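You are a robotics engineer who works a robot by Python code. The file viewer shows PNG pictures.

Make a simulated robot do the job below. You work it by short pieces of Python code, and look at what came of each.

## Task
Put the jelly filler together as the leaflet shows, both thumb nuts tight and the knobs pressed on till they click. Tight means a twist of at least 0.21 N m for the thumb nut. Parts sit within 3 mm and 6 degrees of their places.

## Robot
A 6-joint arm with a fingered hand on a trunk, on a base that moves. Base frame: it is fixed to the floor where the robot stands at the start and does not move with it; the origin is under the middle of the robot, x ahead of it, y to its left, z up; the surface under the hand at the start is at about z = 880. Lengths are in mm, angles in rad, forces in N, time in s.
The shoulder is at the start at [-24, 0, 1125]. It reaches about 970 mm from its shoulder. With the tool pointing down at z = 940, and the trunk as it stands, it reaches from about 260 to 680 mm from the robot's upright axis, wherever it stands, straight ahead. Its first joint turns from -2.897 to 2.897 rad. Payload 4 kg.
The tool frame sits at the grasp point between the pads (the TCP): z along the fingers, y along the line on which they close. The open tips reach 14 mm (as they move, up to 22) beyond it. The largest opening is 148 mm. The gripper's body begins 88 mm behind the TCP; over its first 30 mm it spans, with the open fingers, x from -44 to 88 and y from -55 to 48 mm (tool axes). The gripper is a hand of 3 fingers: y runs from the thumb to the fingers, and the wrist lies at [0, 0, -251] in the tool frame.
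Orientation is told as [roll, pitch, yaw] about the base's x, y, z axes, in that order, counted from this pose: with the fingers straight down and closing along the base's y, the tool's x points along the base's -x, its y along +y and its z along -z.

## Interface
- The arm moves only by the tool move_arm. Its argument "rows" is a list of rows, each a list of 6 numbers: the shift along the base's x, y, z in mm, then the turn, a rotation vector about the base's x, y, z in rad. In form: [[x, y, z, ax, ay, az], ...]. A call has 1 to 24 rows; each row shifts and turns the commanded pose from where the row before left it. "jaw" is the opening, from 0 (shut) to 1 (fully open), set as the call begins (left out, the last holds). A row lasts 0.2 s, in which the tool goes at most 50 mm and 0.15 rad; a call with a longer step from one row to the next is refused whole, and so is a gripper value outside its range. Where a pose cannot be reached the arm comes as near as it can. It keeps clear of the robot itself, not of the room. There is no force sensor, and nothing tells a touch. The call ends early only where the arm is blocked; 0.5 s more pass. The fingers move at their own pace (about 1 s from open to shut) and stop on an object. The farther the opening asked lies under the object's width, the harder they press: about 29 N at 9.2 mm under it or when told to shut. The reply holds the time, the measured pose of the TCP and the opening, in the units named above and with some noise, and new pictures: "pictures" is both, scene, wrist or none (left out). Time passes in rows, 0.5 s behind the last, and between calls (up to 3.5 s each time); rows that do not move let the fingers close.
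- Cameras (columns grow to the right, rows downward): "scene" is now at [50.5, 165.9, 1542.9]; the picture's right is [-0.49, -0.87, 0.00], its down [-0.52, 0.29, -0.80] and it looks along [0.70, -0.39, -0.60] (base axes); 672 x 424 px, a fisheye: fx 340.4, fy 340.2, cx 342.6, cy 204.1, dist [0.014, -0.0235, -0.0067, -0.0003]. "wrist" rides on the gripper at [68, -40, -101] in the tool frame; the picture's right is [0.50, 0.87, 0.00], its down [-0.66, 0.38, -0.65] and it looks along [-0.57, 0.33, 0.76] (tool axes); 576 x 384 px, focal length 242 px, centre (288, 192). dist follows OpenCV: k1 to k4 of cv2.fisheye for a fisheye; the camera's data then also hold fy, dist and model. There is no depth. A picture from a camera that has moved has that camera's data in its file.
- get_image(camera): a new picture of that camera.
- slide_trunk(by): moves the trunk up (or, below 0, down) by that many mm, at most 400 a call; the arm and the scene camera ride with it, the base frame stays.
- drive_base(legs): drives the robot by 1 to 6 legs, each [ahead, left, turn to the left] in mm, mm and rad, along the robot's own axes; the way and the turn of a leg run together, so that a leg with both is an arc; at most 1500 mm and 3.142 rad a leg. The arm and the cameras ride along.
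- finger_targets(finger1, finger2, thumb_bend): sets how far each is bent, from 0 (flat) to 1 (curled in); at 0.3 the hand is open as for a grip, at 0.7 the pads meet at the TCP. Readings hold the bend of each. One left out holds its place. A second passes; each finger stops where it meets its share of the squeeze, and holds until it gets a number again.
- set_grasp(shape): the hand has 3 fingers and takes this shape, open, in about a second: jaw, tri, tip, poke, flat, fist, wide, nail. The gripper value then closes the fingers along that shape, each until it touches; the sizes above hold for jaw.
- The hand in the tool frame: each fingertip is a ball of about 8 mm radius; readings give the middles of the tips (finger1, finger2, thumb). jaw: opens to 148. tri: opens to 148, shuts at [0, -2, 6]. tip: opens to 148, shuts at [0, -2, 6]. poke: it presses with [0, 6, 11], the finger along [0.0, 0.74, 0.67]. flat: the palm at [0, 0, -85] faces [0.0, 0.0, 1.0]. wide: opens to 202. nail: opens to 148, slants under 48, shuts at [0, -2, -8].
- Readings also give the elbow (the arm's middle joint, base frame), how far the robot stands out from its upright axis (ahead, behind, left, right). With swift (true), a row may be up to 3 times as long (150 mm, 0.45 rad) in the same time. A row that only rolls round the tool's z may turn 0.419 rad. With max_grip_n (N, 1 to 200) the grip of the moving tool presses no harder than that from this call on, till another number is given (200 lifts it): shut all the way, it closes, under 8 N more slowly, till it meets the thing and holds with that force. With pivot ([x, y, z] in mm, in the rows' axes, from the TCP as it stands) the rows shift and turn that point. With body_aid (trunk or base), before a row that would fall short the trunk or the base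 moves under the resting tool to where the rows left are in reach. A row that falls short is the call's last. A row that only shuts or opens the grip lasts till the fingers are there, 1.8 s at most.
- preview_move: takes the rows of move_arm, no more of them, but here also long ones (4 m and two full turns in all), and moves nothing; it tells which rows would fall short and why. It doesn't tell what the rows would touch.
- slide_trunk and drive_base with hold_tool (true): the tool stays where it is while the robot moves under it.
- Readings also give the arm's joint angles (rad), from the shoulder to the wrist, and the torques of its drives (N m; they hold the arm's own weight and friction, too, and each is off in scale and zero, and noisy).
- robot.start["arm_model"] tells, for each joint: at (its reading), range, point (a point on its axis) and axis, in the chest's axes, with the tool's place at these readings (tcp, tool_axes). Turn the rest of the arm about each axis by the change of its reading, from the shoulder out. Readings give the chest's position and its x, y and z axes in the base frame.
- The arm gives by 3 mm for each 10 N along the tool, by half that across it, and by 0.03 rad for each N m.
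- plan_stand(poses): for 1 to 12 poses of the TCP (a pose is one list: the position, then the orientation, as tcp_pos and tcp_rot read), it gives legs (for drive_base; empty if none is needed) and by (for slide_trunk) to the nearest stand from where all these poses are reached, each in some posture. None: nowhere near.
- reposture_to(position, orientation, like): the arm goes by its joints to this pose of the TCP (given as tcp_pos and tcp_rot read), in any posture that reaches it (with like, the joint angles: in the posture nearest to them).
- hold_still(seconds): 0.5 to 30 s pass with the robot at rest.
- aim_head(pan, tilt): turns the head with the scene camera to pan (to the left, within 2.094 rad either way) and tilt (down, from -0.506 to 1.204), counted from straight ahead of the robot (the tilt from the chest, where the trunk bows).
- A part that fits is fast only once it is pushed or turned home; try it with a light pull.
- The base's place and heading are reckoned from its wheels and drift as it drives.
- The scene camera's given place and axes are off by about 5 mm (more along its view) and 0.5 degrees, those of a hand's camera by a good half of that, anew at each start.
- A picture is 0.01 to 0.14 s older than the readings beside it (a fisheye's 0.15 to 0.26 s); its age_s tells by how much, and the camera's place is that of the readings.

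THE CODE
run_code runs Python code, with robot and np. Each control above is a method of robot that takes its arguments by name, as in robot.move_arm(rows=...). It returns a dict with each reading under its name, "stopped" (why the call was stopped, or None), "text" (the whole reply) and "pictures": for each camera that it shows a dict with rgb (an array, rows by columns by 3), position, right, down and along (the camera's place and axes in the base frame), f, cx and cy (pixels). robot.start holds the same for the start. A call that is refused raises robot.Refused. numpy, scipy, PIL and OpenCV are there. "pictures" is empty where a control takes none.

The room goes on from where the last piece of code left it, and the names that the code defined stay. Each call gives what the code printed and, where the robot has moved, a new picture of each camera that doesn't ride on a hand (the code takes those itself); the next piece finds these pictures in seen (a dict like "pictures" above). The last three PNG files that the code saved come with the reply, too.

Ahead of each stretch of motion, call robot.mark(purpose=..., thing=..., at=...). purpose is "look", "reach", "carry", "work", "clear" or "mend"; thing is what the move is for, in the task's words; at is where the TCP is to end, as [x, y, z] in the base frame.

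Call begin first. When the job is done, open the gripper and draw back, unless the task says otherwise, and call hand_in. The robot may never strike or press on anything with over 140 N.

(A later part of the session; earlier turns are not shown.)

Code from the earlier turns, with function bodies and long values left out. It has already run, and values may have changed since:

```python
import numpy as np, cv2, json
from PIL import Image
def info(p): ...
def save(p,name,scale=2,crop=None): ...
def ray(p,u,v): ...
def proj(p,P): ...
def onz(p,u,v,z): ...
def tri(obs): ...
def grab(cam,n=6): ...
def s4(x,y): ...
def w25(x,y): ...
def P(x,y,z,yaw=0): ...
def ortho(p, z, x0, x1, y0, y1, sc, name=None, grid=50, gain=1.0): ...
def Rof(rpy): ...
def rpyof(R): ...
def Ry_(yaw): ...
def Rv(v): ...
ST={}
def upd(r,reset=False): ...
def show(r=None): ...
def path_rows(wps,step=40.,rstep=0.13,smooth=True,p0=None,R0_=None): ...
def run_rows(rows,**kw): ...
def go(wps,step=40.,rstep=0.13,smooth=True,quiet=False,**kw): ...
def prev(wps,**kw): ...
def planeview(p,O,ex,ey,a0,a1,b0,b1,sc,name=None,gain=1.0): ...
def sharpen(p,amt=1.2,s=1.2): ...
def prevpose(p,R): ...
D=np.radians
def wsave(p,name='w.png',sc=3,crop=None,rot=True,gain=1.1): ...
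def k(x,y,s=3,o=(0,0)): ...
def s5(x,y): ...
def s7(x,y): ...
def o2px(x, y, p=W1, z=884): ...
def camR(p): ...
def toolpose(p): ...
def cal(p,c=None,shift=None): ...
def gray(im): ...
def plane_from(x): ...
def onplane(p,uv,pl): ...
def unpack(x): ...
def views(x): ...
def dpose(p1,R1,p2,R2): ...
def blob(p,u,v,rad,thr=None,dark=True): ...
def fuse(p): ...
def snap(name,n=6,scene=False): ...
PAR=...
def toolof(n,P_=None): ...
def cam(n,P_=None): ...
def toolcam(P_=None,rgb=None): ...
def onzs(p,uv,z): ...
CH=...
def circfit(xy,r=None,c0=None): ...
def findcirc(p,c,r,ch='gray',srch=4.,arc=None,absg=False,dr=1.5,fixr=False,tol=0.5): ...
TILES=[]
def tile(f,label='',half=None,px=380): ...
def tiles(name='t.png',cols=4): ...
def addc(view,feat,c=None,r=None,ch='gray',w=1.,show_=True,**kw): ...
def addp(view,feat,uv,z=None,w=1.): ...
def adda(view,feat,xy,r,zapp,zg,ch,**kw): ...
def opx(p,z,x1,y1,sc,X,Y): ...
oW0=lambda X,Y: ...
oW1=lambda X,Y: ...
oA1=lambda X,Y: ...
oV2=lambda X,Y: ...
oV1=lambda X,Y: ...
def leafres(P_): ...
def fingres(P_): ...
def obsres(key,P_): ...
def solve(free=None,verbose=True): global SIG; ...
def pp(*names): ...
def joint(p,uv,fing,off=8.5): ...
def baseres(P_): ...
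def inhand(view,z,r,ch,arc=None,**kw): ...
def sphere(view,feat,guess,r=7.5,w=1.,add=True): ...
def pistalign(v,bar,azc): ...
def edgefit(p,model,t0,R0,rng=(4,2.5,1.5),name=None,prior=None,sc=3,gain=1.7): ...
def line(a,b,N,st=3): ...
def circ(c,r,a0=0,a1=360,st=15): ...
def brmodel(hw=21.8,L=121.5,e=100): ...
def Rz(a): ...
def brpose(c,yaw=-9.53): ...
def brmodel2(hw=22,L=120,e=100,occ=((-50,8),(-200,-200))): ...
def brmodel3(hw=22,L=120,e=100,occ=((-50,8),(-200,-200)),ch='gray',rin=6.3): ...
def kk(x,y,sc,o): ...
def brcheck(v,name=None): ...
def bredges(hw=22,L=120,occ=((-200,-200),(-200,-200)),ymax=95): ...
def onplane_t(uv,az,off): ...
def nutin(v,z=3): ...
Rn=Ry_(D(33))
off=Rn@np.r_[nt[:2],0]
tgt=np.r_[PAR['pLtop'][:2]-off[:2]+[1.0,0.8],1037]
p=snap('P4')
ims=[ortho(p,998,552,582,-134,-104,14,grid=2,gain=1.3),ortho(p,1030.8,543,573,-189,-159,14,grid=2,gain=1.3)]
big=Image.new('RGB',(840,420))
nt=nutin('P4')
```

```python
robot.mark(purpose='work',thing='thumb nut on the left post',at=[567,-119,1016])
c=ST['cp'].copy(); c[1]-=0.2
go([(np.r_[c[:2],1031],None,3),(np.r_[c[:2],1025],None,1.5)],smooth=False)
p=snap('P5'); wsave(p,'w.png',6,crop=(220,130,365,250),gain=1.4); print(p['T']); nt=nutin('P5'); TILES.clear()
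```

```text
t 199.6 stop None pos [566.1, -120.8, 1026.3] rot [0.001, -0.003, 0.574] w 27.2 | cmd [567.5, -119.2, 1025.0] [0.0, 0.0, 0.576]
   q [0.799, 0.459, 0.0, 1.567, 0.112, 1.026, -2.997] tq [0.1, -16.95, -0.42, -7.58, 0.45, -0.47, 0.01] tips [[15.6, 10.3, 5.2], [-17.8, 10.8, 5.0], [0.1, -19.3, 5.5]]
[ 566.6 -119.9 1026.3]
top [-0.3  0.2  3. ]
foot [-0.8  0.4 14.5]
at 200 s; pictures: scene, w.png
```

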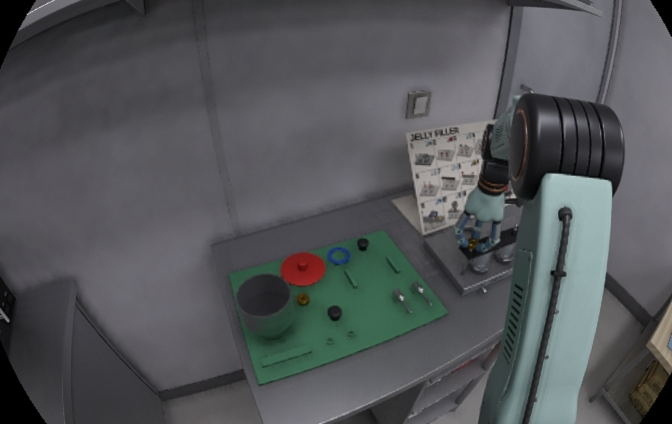

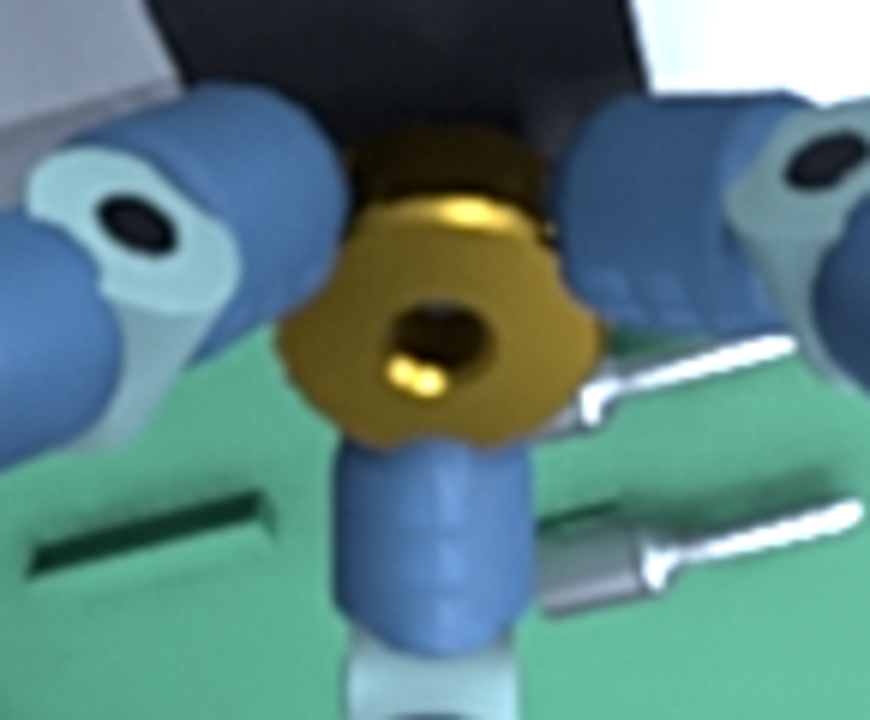

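```python
c=ST['cp'].copy(); c[:2]+=[0.1,0.3]
go([(np.r_[c[:2],1021],None,1.4)],smooth=False)
p=snap('P6'); wsave(p,'w.png',6,crop=(220,130,365,250),gain=1.4); print(p['T']); nt=nutin('P6'); TILES.clear()
```

```text
t 200.7 stop None pos [565.5, -120.4, 1021.4] rot [0.001, -0.003, 0.574] w 26.7 | cmd [567.6, -118.9, 1021.0] [0.0, 0.0, 0.576]
   q [0.799, 0.464, 0.0, 1.571, 0.112, 1.018, -2.998] tq [-0.58, -18.39, -0.2, -7.78, 0.7, -0.36, -0.08] tips [[17.0, 9.6, 5.6], [-17.0, 10.3, 5.1], [0.1, -19.3, 5.5]]
[ 565.8 -120.5 1022.3]
top [0.1 0.4 3. ]
foot [-0.5  0.3 14.5]
at 201 s; pictures: scene, w.png
```

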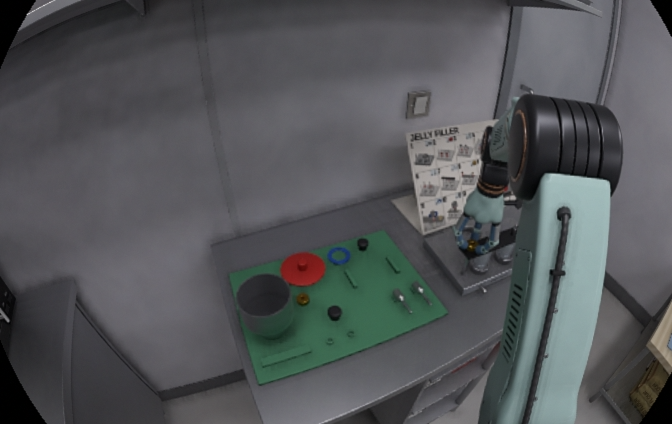

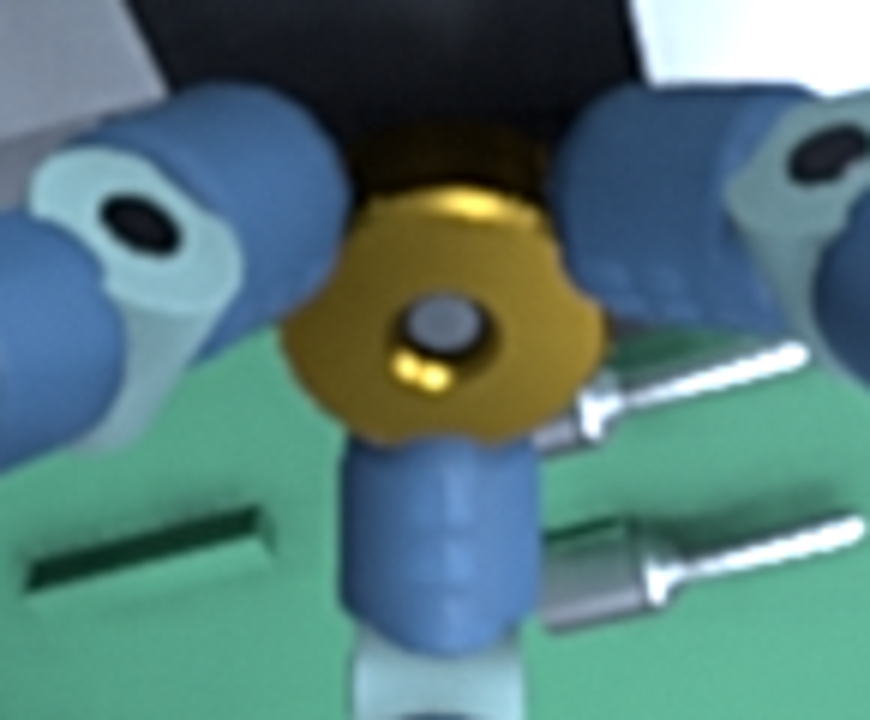

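```python
for z in (1014.3,1015.3,1016.3):
    f=findcirc(p,[566,-120,z],3,'blue',srch=3,dr=1); print(f['c'].round(2),f['r'].round(2))
f=findcirc(p,[566,-120,1015.3],3,'B' if 'B' in CH else 'gray',srch=3,dr=1); tile(f,'post'); print(f['c'],f['r']); tiles()
print(p['T']+p['R']@nt)
print(robot.start['arm_model'])
```

```text
[ 567.  -116.8 1014.3] 4.07
[ 566.6 -117.5 1015.3] 4.04
[ 566.3 -118.3 1016.3] 4.0
[ 566.6 -117.8 1015.3] 3.068338921284168
[ 565.5 -120.2 1019.3]
{'at': [-0.31119, -0.00017, 0.0, 1.73905, -0.04241, 1.27618, -1.24931], 'range': [[-2.86234, 2.86234], [-1.46608, 2.05949], [0.0, 0.0], [0.03491, 2.56563], [-2.86234, 2.86234], [-2.00713, 2.00713], [-3.00197, 3.00197]], 'point': [[30.0, 0.0, -167.5], [30.0, 0.0, 0.0], [30.0, 0.0, 112.3], [66.1, 11.6, 374.4], [176.0, 47.0, 393.4], [396.6, 117.9, 354.1], [405.8, 117.9, 284.7]], 'axis': [[0.0, 0.0, -1.0], [-0.3062, 0.952, 0.0], [0.0, 0.0, 0.0], [-0.3062, 0.952, 0.0], [0.9385, 0.3019, -0.1673], [-0.3127, 0.9489, -0.0418], [0.1326, 0.0001, -0.9912]], 'slides': [False, False, False, False, False, False, False], 'tcp': [429.8, 117.9, 105.6], 'tool_axes': [[-0.9912, 0.0005, -0.1326], [0.0005, 1.0, 0.0001], [0.1326, 0.0001, -0.9912]]}
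at 201 s; pictures: t.png
```

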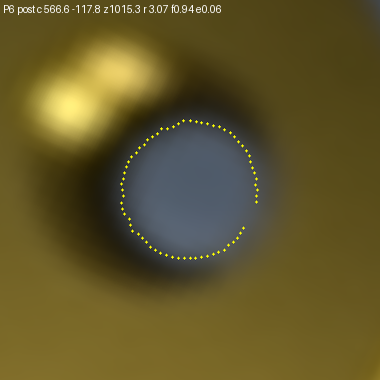

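```python
c=ST['cp'].copy(); c[:2]+=[-1.0,-1.1]
go([(np.r_[c[:2],1020.5],None,2),(np.r_[c[:2],1018],None,1.3)],smooth=False)
p=snap('P7'); wsave(p,'w.png',6,crop=(220,130,365,250),gain=1.4); print(p['T']); nt=nutin('P7',3.8); TILES.clear()
```

```text
t 201.8 stop None pos [565.6, -121.0, 1020.7] rot [-0.001, -0.002, 0.576] w 27.4 | cmd [566.6, -120.0, 1018.0] [0.0, 0.0, 0.576]
   q [0.801, 0.463, 0.0, 1.576, 0.115, 1.012, -3.002] tq [0.91, -15.44, -0.5, -5.9, 0.14, -0.33, -0.03] tips [[16.2, 10.4, 4.6], [-17.4, 10.1, 4.8], [0.1, -19.3, 5.5]]
[ 565.7 -120.1 1020.9]
top [-1.5  0.9  3.8]
foot [-0.9  1.9 15.3]
at 202 s; pictures: scene, w.png
```

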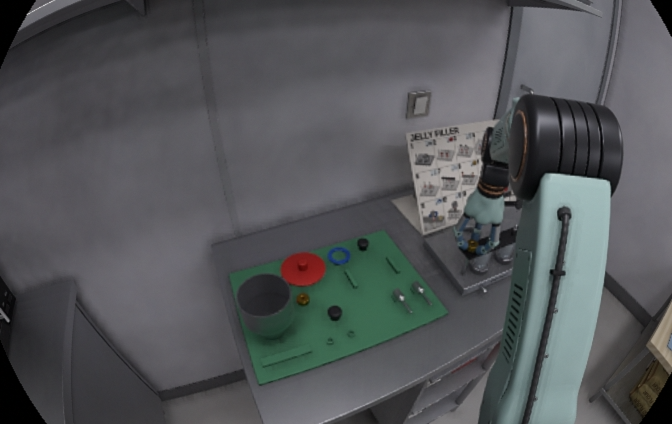

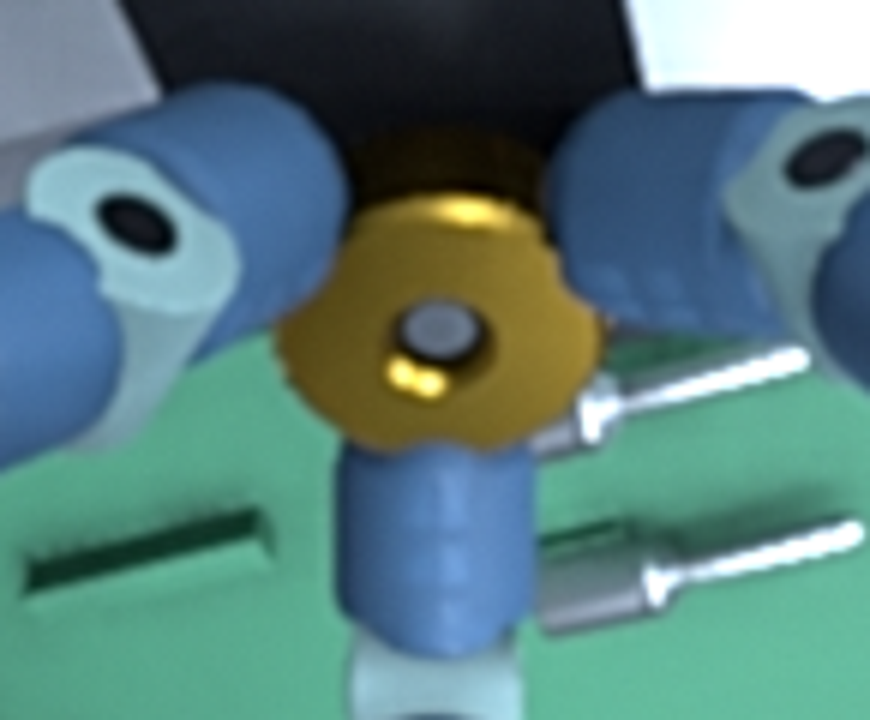

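```python
def twist(ang,dz=0,ecc=(0,0),st=0.4,**kw):
    n=int(np.ceil(abs(ang)/st-1e-6)); a=ang/n; rows=[]; o=ST['cR']@np.r_[ecc,0]
    for i in range(n):
        o2=Rz(a)@o; d=o-o2; rows.append([float(d[0]),float(d[1]),dz/n,0.,0.,float(a)]); o=o2
    r=run_rows(rows,**kw); return r
def tiptw(r=None):
    tp=np.array((r or ST['r'])['fingertips']); a=np.degrees(np.arctan2(tp[:,1],tp[:,0]))-[30,150,-90]; return a.round(1),round(a.mean(),1)
try:
    twist(-D(160),-0.6,(-.7,.5))
except robot.Refused as ex:
    print('refused',ex); twist(-D(160))
show(); print(tiptw())
p=snap('P8'); wsave(p,'w.png',6,crop=(220,130,365,250),gain=1.4); print(p['T']); nt=nutin('P8',3.8); TILES.clear()
```

```text
t 203.7 stop None pos [566.1, -119.2, 1020.1] rot [-0.003, -0.003, -2.222] w 27.4 | cmd [567.0, -118.3, 1017.4] [0.0, 0.0, -2.217]
   q [0.796, 0.463, 0.0, 1.576, 0.108, 1.014, -0.195] tq [2.99, -15.53, 0.03, -6.12, -0.42, -0.28, -0.1] tips [[16.2, 10.4, 4.6], [-16.5, 9.4, 4.2], [0.1, -19.3, 5.5]]
(array([2.7, 0.3, 0.3]), np.float64(1.1))
[ 566.9 -118.5 1020.7]
top [-1.8  1.4  3.8]
foot [-0.8  0.5 15.3]
at 204 s; pictures: scene, w.png
```

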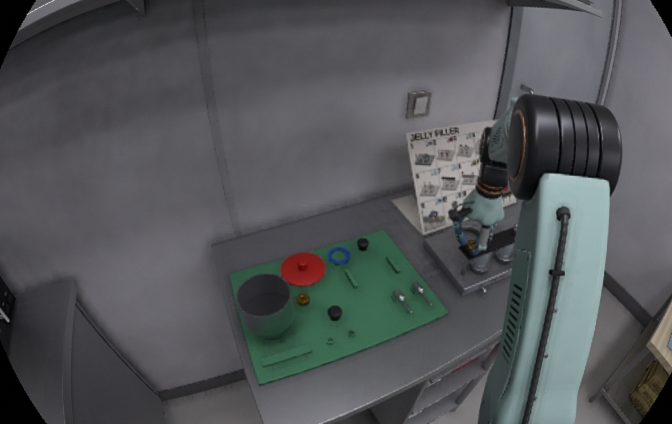

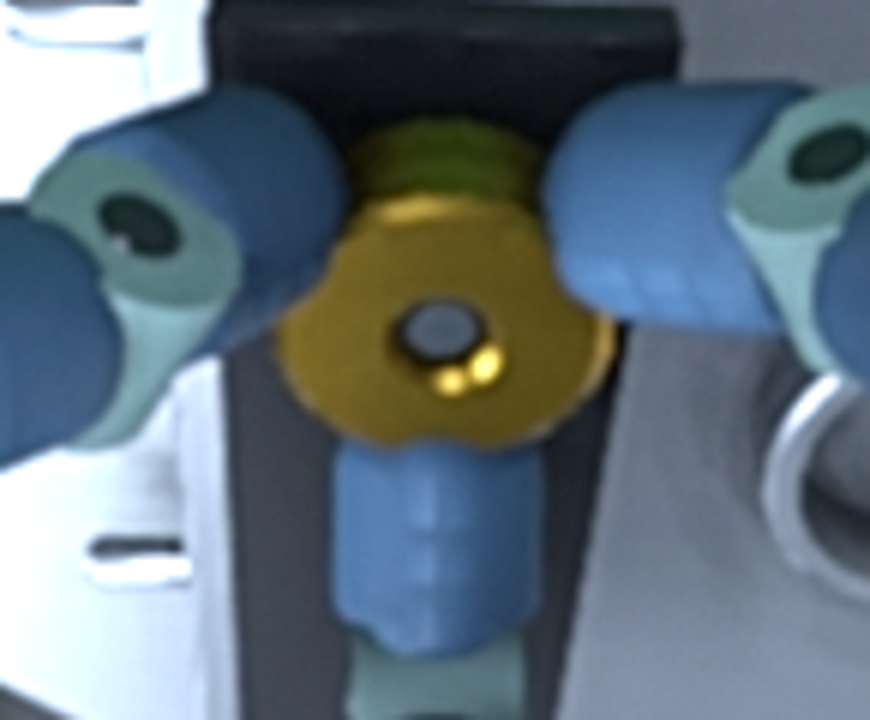

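```python
twist(-D(178),-0.7,(-.5,.35)); show(); print(tiptw())
p=snap('P9'); print(p['T']); nt=nutin('P9',3.8); TILES.clear()
def strip(vs,name='w.png',crop=(265,155,325,210),sc=7,gain=1.4):
    ims=[]
    for v in vs:
        a=np.clip(sharpen(cam(v),.8)['rgb']*gain,0,255).astype(np.uint8); im=Image.fromarray(a).crop(crop); ims.append(im.resize((im.width*sc,im.height*sc),Image.BICUBIC))
    big=Image.new('RGB',(sum(i.width for i in ims),ims[0].height)); x=0
    for im in ims: big.paste(im,(x,0)); x+=im.width
    big.save(name)
strip(['P7','P8','P9'])
```

```text
t 205.7 stop None pos [566.9, -121.3, 1019.2] rot [-0.005, 0.001, 0.958] w 27.4 | cmd [566.9, -119.5, 1016.7] [0.0, 0.0, 0.96]
   q [0.799, 0.466, 0.0, 1.576, 0.113, 1.009, 2.901] tq [-0.24, -15.07, -0.06, -6.2, 0.29, -0.08, 0.03] tips [[16.2, 10.4, 4.6], [-18.2, 10.2, 4.5], [0.1, -19.3, 5.5]]
(array([2.7, 0.7, 0.3]), np.float64(1.2))
[ 566.2 -121.6 1019.7]
top [-1.5  1.4  3.8]
foot [-1.1  1.3 15.3]
at 206 s; pictures: scene, w.png
```

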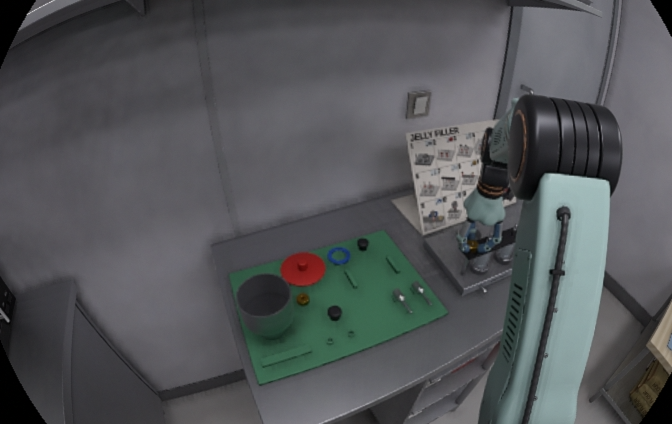

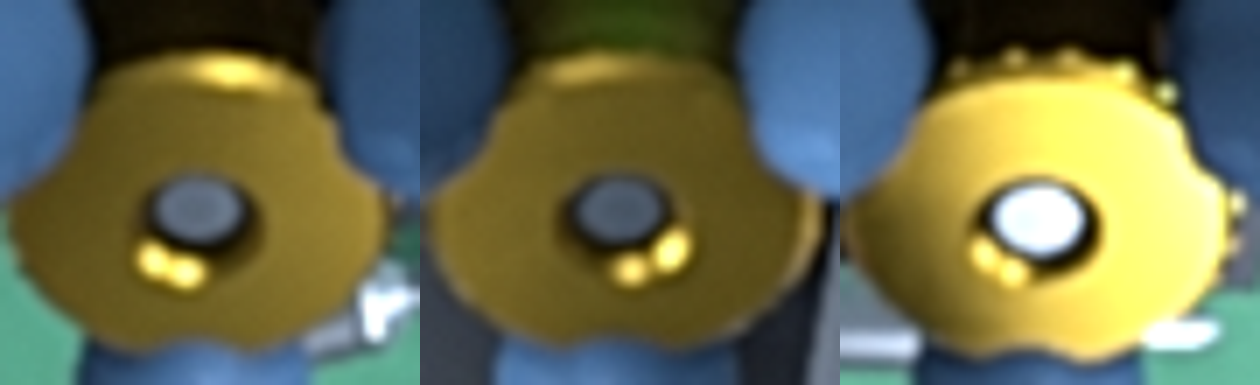

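```python
ECC=(-.8,.55)
def rowsT(ang,dz,R_,ecc,st=0.41):
    n=int(np.ceil(abs(ang)/st-1e-6)); a=ang/n; rows=[]; o=R_@np.r_[ecc,0]
    for i in range(n):
        o2=Rz(a)@o; d=o-o2; rows.append([float(d[0]),float(d[1]),dz/n,0.,0.,float(a)]); o=o2
    return rows
def back(ang,dz=0,dxy=(0,0)):
    rows=rowsT(ang,dz,ST['cR'],ECC)
    for w in rows: w[0]+=dxy[0]/len(rows); w[1]+=dxy[1]/len(rows)
    return run_rows([[0.]*6]+rows,jaw=37/148)
def fwd(ang,dz,n=10,grip=True):
    rows=rowsT(-ang,dz,ST['cR'],ECC)
    return run_rows(([[0.]*6] if grip else [])+rows,**(dict(jaw=23/148,max_grip_n=n) if grip else {}))
back(D(338),0,(-.3,-.2)); show(); p=snap('P10')
fwd(D(338),-1.1); show(); print(tiptw()); p=snap('P11')
strip(['P9','P10','P11'])
```

```text
t 210.0 stop None pos [565.1, -120.7, 1017.2] rot [0.0, -0.002, 0.582] w 36.9 | cmd [566.3, -119.7, 1016.7] [0.0, 0.0, 0.576]
   q [0.799, 0.466, 0.0, 1.581, 0.113, 1.005, -3.004] tq [1.72, -16.57, -0.02, -6.45, -0.12, -0.07, -0.02] tips [[23.2, 12.3, 6.1], [-22.8, 12.4, 6.2], [-0.2, -26.0, 6.1]]
t 214.2 stop None pos [566.0, -120.1, 1016.4] rot [-0.002, -0.003, 0.962] w 26.8 | cmd [566.6, -119.7, 1015.6] [0.0, 0.0, 0.96]
   q [0.799, 0.468, 0.0, 1.581, 0.117, 1.0, 2.896] tq [1.62, -18.07, -0.15, -7.47, 0.11, -0.11, 0.01] tips [[17.5, 10.0, 4.8], [-18.1, 11.0, 5.1], [-0.1, -19.8, 4.3]]
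(array([-0.3, -1.3, -0.3]), np.float64(-0.6))
at 214 s; pictures: scene, w.png
```

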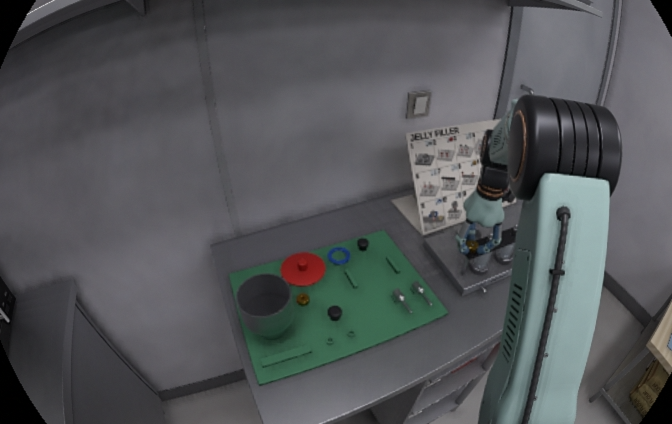

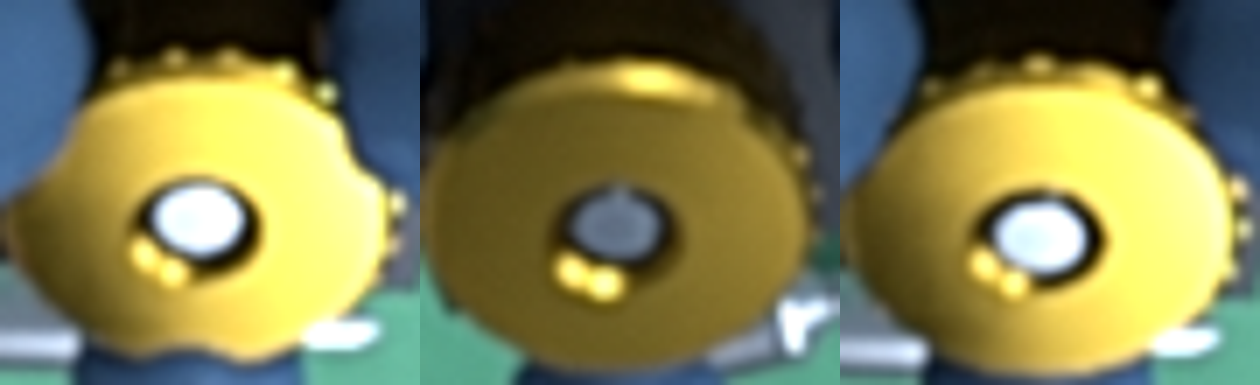

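```python
def nutdepth(v,post,tl=True):
    p=cam(v); c=PAR[post]; az=np.degrees(np.arctan2(*(p['position']-c[:3])[[1,0]]))
    f=findcirc(p,c[:3],3.1,'B' if 'B' in CH else 'gray',srch=2.5,dr=.5)
    z=p['T'][2]-3
    g=findcirc(p,np.r_[f['c'][:2],z],14.9,'red',srch=3,fixr=True,arc=[(az+100,az+145),(az-145,az-100)])
    d=g['c']-p['position']; h=d[:2]/np.linalg.norm(d[:2]); s=((f['c'][:2]-p['position'][:2])@h)/(d[:2]@h); zt=(p['position']+s*d)[2]
    if tl: tile(f,'post'); tile(g,'nut')
    print(v,'post',f['c'][:2].round(1),'nut top below post top',round(c[2]-zt,2),'TCP z',p['T'][2].round(1))
for v in('P7','P8','P9','P10','P11'): nutdepth(v,'pLtop',False)
for i in (12,13):
    back(D(338),0); fwd(D(338),-0.6 if i==12 else -0.3); show(); print(tiptw()); p=snap('P%d'%i); nutdepth('P%d'%i,'pLtop')
tiles(); strip(['P11','P12','P13'])
```

```text
P7 post [ 566.7 -117.9] nut top below post top -0.84 TCP z 1020.9
P8 post [ 566.8 -120.8] nut top below post top -1.1 TCP z 1020.7
P9 post [ 566.3 -119.3] nut top below post top -0.18 TCP z 1019.7
P10 post [ 566.4 -119.2] nut top below post top -0.97 TCP z 1017.4
P11 post [ 565.8 -118.3] nut top below post top -0.17 TCP z 1016.5
t 223.4 stop None pos [565.8, -120.6, 1016.3] rot [-0.002, -0.002, 0.96] w 28.4 | cmd [566.6, -119.7, 1015.0] [0.0, 0.0, 0.96]
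   q [0.801, 0.468, 0.0, 1.581, 0.117, 1.002, 2.896] tq [1.84, -20.07, -0.07, -8.39, 0.08, -0.46, -0.03] tips [[16.8, 11.0, 5.4], [-17.9, 9.7, 6.0], [-0.2, -20.0, 4.5]]
(array([ 3.2,  1.5, -0.6]), np.float64(1.4))
P12 post [ 565.3 -118.4] nut top below post top 1.18 TCP z 1016.5
t 232.9 stop None pos [565.6, -119.3, 1014.1] rot [-0.003, -0.001, 0.96] w 27.8 | cmd [566.6, -119.7, 1014.7] [0.0, 0.0, 0.96]
   q [0.799, 0.466, 0.0, 1.587, 0.115, 0.997, 2.899] tq [2.11, -20.13, -0.32, -9.1, -0.12, -0.17, -0.04] tips [[17.5, 8.8, 4.9], [-17.4, 10.7, 6.0], [-0.6, -20.6, 4.4]]
(array([-3.3, -1.6, -1.7]), np.float64(-2.2))
P13 post [ 565.9 -119.1] nut top below post top 2.95 TCP z 1014.6
at 233 s; pictures: scene, t.png, w.png
```

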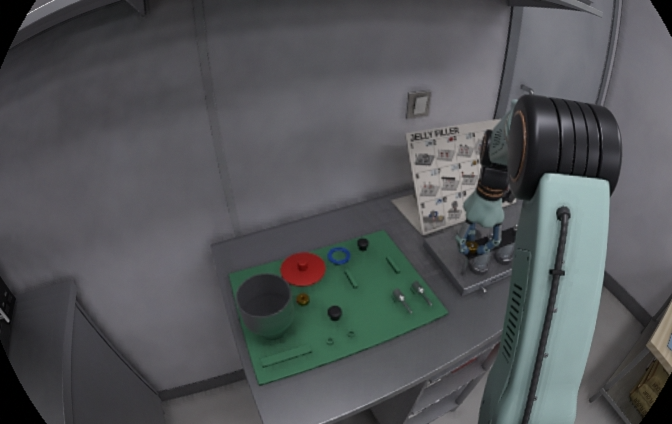

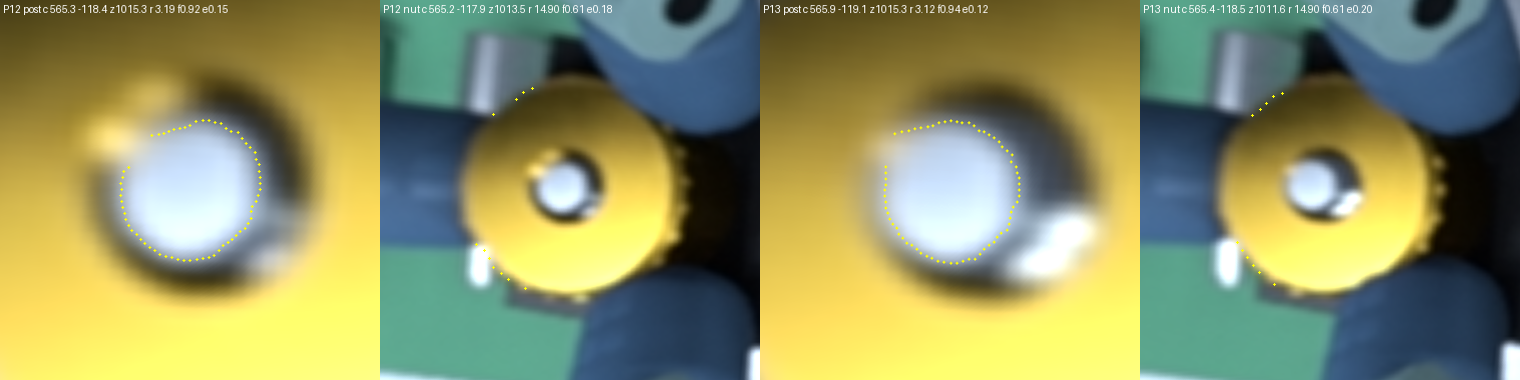

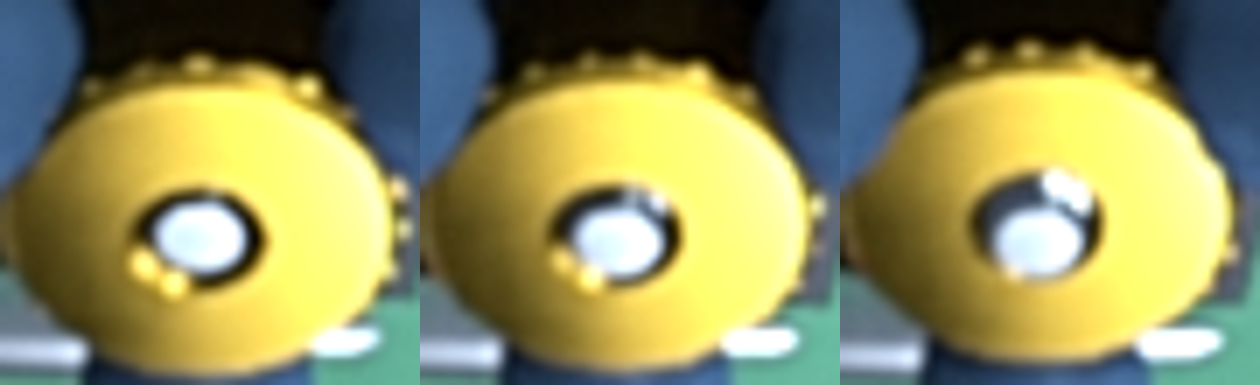

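```python
def tq6(): return ST['r']['joint torques'][6]
def strokeparts(parts,n=10,lim=0.15,dz=0):
    for i,a in enumerate(parts):
        fwd(D(a),dz*a/338,n=n,grip=(i==0)); r=ST['r']; print('turned',a,'q6',r['joint angles'][6],'tq',r['joint torques'][4:],'tw',tiptw(),'z',r['tcp_pos'][2],'w',r['gripper_width'])
        if abs(tq6())>lim: return True
    return False
back(D(338),0); show()
seated=strokeparts([94,94,75,75]); print(seated)
p=snap('P14'); nutdepth('P14','pLtop',False); strip(['P12','P13','P14'])
```

```text
t 237.8 stop None pos [566.3, -120.5, 1016.1] rot [0.001, -0.002, 0.57] w 35.8 | cmd [566.3, -119.7, 1014.7] [0.0, 0.0, 0.576]
   q [0.799, 0.469, 0.0, 1.58, 0.115, 1.005, -2.997] tq [1.46, -16.69, -0.13, -6.5, -0.12, -0.11, 0.0] tips [[22.9, 13.9, 6.0], [-23.3, 12.6, 6.1], [-0.3, -25.5, 6.0]]
turned 94 q6 -1.356 tq [-0.3, -0.21, -0.01] tw (array([-1. ,  3.3, -0.3]), np.float64(0.7)) z 1016.3 w 26.2
turned 94 q6 0.288 tq [-0.23, 0.39, -0.06] tw (array([ 3.1,  3.3, -0.3]), np.float64(2.1)) z 1016.2 w 26.4
turned 75 q6 1.597 tq [0.01, 0.57, 0.01] tw (array([ 3.1,  3.3, -0.3]), np.float64(2.1)) z 1015.3 w 26.4
turned 75 q6 2.904 tq [0.24, 0.53, 0.02] tw (array([ 3.1,  3.3, -0.3]), np.float64(2.1)) z 1014.7 w 26.4
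False
P14 post [ 566.6 -119.4] nut top below post top 4.13 TCP z 1015.0
at 244 s; pictures: scene, w.png
```

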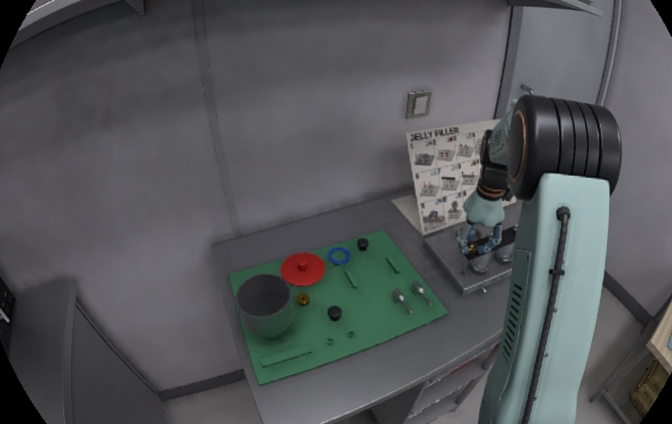

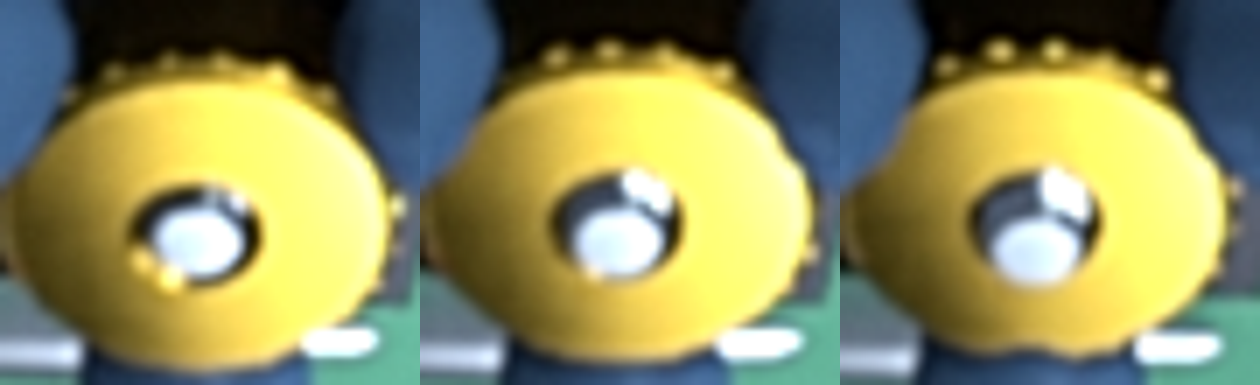

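```python
back(D(338),0); show()
seated=strokeparts([70,70,70,64,64]); print(seated)
p=snap('P15'); nutdepth('P15','pLtop',False); strip(['P13','P14','P15'])
```

```text
t 249.2 stop None pos [565.6, -119.6, 1016.5] rot [-0.003, 0.001, 0.573] w 36.8 | cmd [566.3, -119.7, 1014.7] [0.0, 0.0, 0.576]
   q [0.799, 0.466, 0.0, 1.585, 0.113, 1.0, -2.997] tq [1.24, -16.94, -0.1, -7.07, -0.08, -0.18, 0.0] tips [[21.8, 12.8, 6.3], [-23.0, 13.1, 5.9], [0.5, -26.0, 5.6]]
turned 70 q6 -1.773 tq [-0.42, 0.65, 0.0] tw (array([ 1.5, -1.9,  0.5]), np.float64(0.0)) z 1016.0 w 26.5
turned 70 q6 -0.546 tq [0.1, 0.93, 0.0] tw (array([ 1.5, -1.9,  1.8]), np.float64(0.4)) z 1015.5 w 26.1
turned 70 q6 0.675 tq [0.66, 0.1, -0.06] tw (array([ 1.5, -1.9,  1.8]), np.float64(0.4)) z 1015.7 w 25.9
turned 64 q6 1.782 tq [0.25, -0.02, 0.0] tw (array([ 1.5,  2.2, -1.4]), np.float64(0.8)) z 1016.1 w 26.1
turned 64 q6 2.908 tq [-0.77, -0.58, 0.0] tw (array([1.5, 2.2, 0.3]), np.float64(1.3)) z 1015.6 w 25.8
False
P15 post [ 566.8 -119.3] nut top below post top 5.67 TCP z 1015.8
at 256 s; pictures: scene, w.png
```

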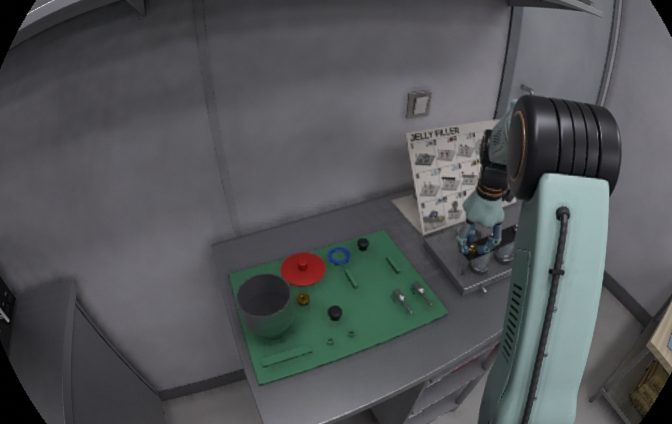

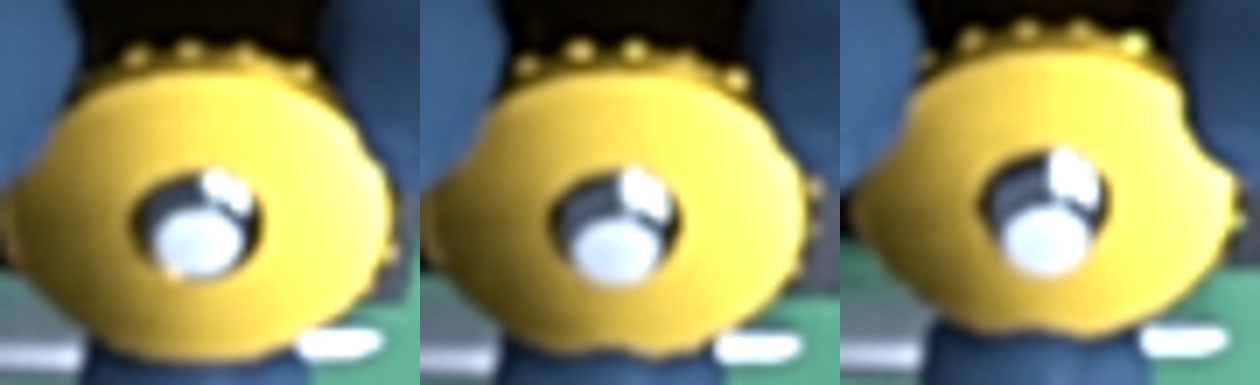

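```python
back(D(338),-1.7); show(); p=snap('P16'); nutdepth('P16','pLtop',False)
seated=strokeparts([35,35,35,35,35,35,35,35],n=14); print(seated)
p=snap('P17'); nutdepth('P17','pLtop',False); strip(['P15','P16','P17'])
```

```text
t 260.5 stop None pos [564.6, -120.9, 1015.8] rot [0.001, 0.001, 0.571] w 37.1 | cmd [566.3, -119.7, 1013.0] [0.0, 0.0, 0.576]
   q [0.798, 0.469, 0.0, 1.583, 0.113, 1.0, -2.995] tq [1.46, -17.13, -0.22, -6.86, -0.07, -0.15, -0.01] tips [[22.4, 13.2, 4.9], [-22.8, 13.2, 6.4], [0.2, -25.8, 5.6]]
P16 post [ 564.6 -121.1] nut top below post top 1.85 TCP z 1015.9
turned 35 q6 -2.386 tq [-0.06, -0.12, -0.03] tw (array([-2.5, -1.1, -0.3]), np.float64(-1.3)) z 1015.2 w 26.9
turned 35 q6 -1.78 tq [-0.17, -0.39, -0.03] tw (array([ 1. ,  0.1, -0.3]), np.float64(0.3)) z 1013.3 w 26.8
turned 35 q6 -1.162 tq [-0.24, -0.26, -0.05] tw (array([ 1. ,  0.1, -0.3]), np.float64(0.3)) z 1013.3 w 26.7
turned 35 q6 -0.553 tq [-0.23, 0.31, -0.07] tw (array([ 1. ,  0.1, -0.3]), np.float64(0.3)) z 1013.6 w 26.6
turned 35 q6 0.059 tq [-0.17, 0.39, -0.03] tw (array([ 1. ,  0.1, -0.3]), np.float64(0.3)) z 1013.7 w 26.6
turned 35 q6 0.67 tq [-0.06, 0.39, -0.05] tw (array([ 1. ,  0.1, -0.3]), np.float64(0.3)) z 1014.9 w 26.6
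turned 35 q6 1.279 tq [0.18, 0.13, -0.04] tw (array([ 1. , -0.4, -0.3]), np.float64(0.1)) z 1013.8 w 26.6
turned 35 q6 1.89 tq [0.58, -0.27, -0.03] tw (array([-0.3, -2.5, -0.3]), np.float64(-1.0)) z 1013.8 w 26.4
False
P17 post [ 566.3 -119.1] nut top below post top 7.37 TCP z 1013.9
at 269 s; pictures: scene, w.png
```

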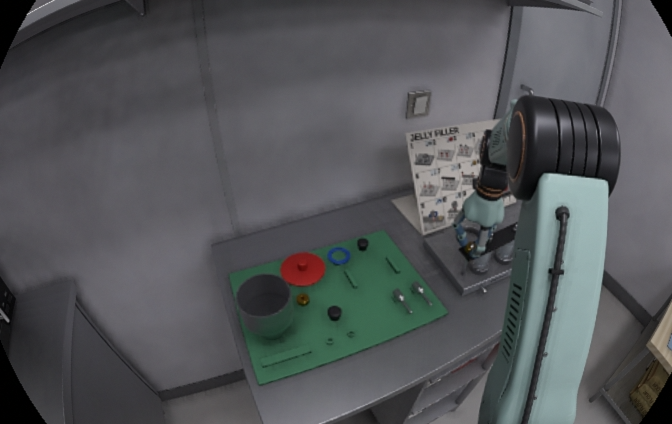

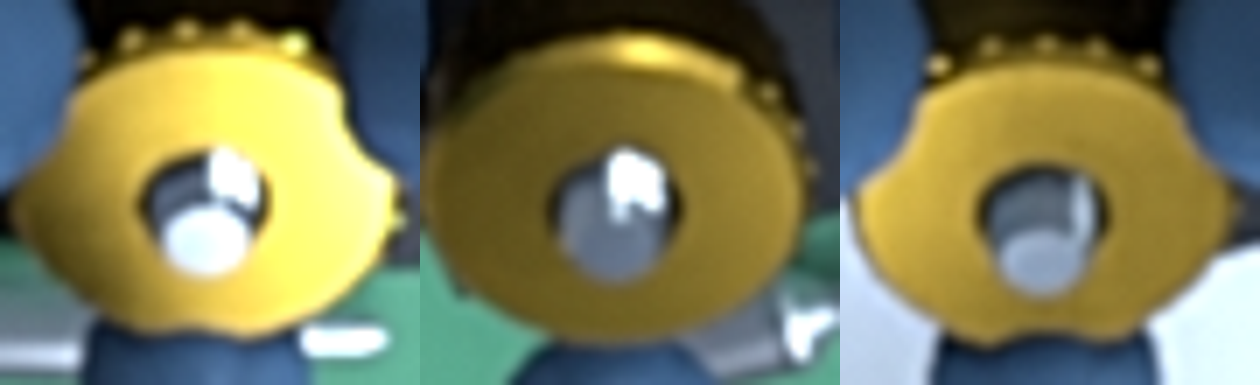

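```python
for a in (29,29):
    fwd(D(a),-0.2,grip=False); r=ST['r']; print('turned',a,'q6',r['joint angles'][6],'tq',r['joint torques'],'tw',tiptw(),'z',r['tcp_pos'][2],r['fingertips'])
    if abs(tq6())>.15: break
p=snap('P18'); nutdepth('P18','pLtop',False)
ims=[]
for v in ('P8','P17','P18'):
    a=np.clip(sharpen(cam(v),.8)['rgb']*2,0,255).astype(np.uint8); ims.append(Image.fromarray(a).crop((230,95,360,215)).resize((520,480),Image.BICUBIC))
big=Image.new('RGB',(1560,480)); [big.paste(im,(520*i,0)) for i,im in enumerate(ims)]; big.save('w.png')
```

```text
turned 29 q6 2.398 tq [0.46, -20.67, -0.08, -8.95, 0.43, -0.08, -0.02] tw (array([-0.3, -2.5, -0.3]), np.float64(-1.0)) z 1012.7 [[16.8, 9.6, 6.3], [-17.1, 10.9, 5.5], [-0.1, -19.3, 4.7]]
turned 29 q6 2.904 tq [0.32, -20.49, -0.09, -9.13, 0.41, -0.26, -0.02] tw (array([-0.3, -2.5, -0.3]), np.float64(-1.0)) z 1012.6 [[16.8, 9.6, 6.3], [-17.1, 10.9, 5.5], [-0.1, -19.3, 4.7]]
P18 post [ 566.2 -118.5] nut top below post top 6.83 TCP z 1013.5
at 271 s; pictures: scene, w.png
```

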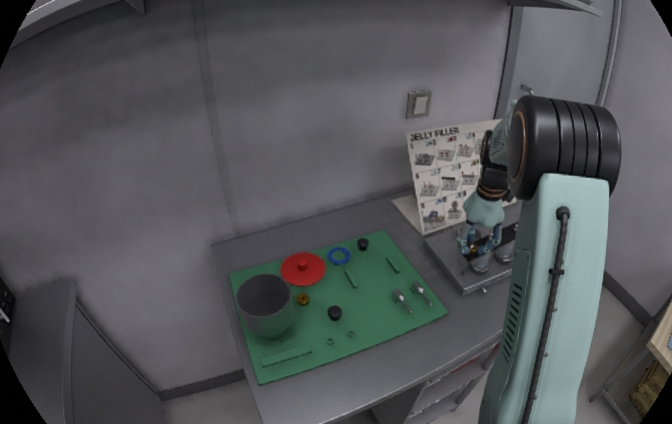

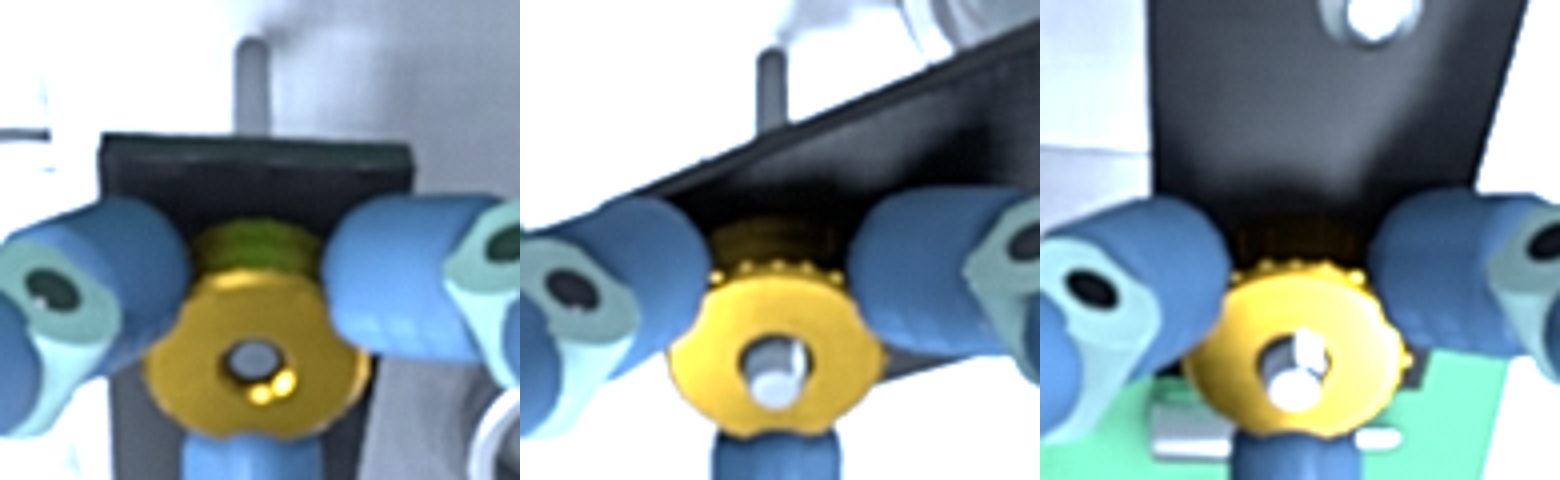

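```python
back(D(338),-0.9,(-.2,-.2)); show(); p=snap('P19')
seated=strokeparts([47,47,47,47,47,47,47],n=14); print(seated); show()
p=snap('P20'); nutdepth('P20','pLtop',False); strip(['P18','P19','P20'])
```

```text
t 276.0 stop None pos [566.9, -119.2, 1012.5] rot [0.002, -0.001, 0.574] w 36.3 | cmd [566.1, -119.9, 1011.7] [0.0, 0.0, 0.576]
   q [0.798, 0.473, 0.0, 1.58, 0.113, 1.0, -2.997] tq [1.56, -16.58, -0.17, -5.77, -0.17, -0.01, -0.03] tips [[22.9, 12.9, 6.4], [-23.0, 13.3, 5.8], [0.2, -26.3, 6.2]]
turned 47 q6 -2.176 tq [-0.37, 0.89, 0.0] tw (array([-1.9, -1.7, -0.3]), np.float64(-1.3)) z 1011.9 w 28.8
turned 47 q6 -1.349 tq [0.13, 1.11, 0.06] tw (array([-1.9, -1.7, -0.3]), np.float64(-1.3)) z 1011.7 w 28.3
turned 47 q6 -0.536 tq [-0.16, -0.12, 0.11] tw (array([-9.9, -7. , -1.2]), np.float64(-6.1)) z 1012.5 w 27.5
turned 47 q6 0.283 tq [-0.77, 2.33, 0.26] tw (array([ 37.1, -32.9,   1.1]), np.float64(1.8)) z 1013.4 w 26.5
True
t 281.3 stop None pos [571.3, -120.0, 1013.4] rot [0.003, 0.002, -2.704] w 26.5 | cmd [566.9, -118.1, 1011.7] [0.0, 0.0, -2.705]
   q [0.794, 0.473, 0.0, 1.58, 0.115, 0.995, 0.283] tq [4.02, -17.68, 0.02, -4.18, -0.77, 2.33, 0.26] tips [[6.6, 15.6, 2.4], [-8.4, 16.4, 4.2], [0.4, -21.0, 4.7]]
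P20 post [ 566.2 -119.6] nut top below post top 8.48 TCP z 1013.2
at 281 s; pictures: scene, w.png
```

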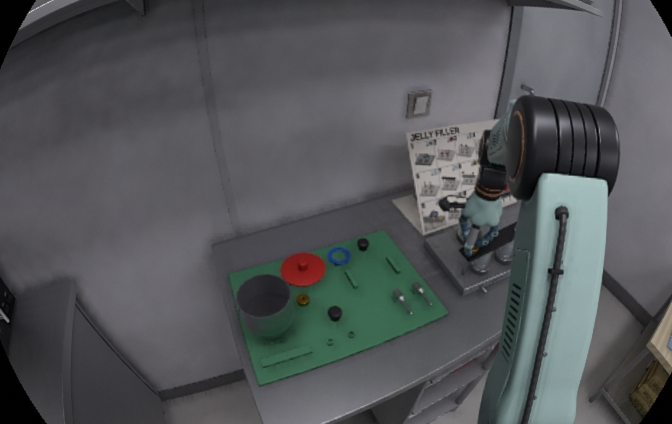

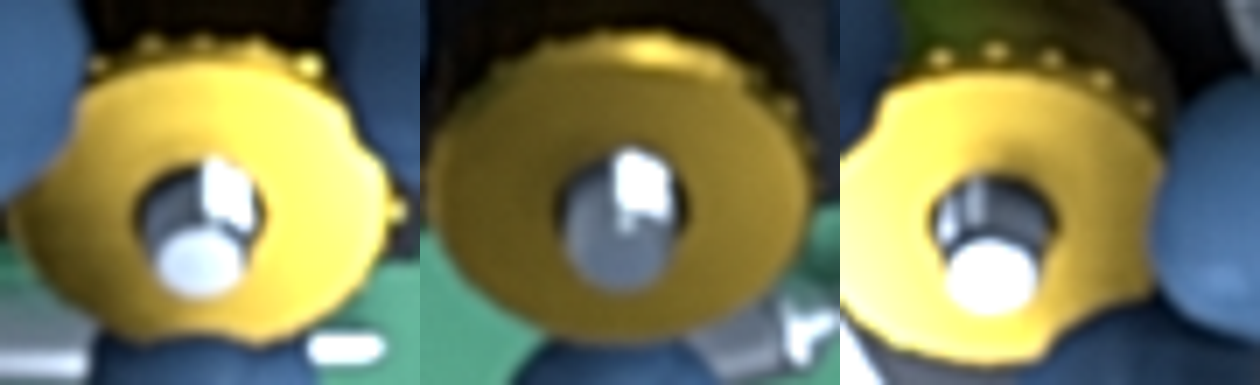

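```python
wsave(p,'w.png',3,crop=(140,60,460,384),gain=1.5)
print((proj(p,np.array([PAR['rodL'][:3],np.r_[PAR['rodL'][:2],998]]))+.5-[140,60])*3)
print(ST['r']['bend'])
```

```text
[[557.7 637.4]
 [542.1 512.6]]
[0.69, 0.66, 0.62]
at 281 s; pictures: w.png
```

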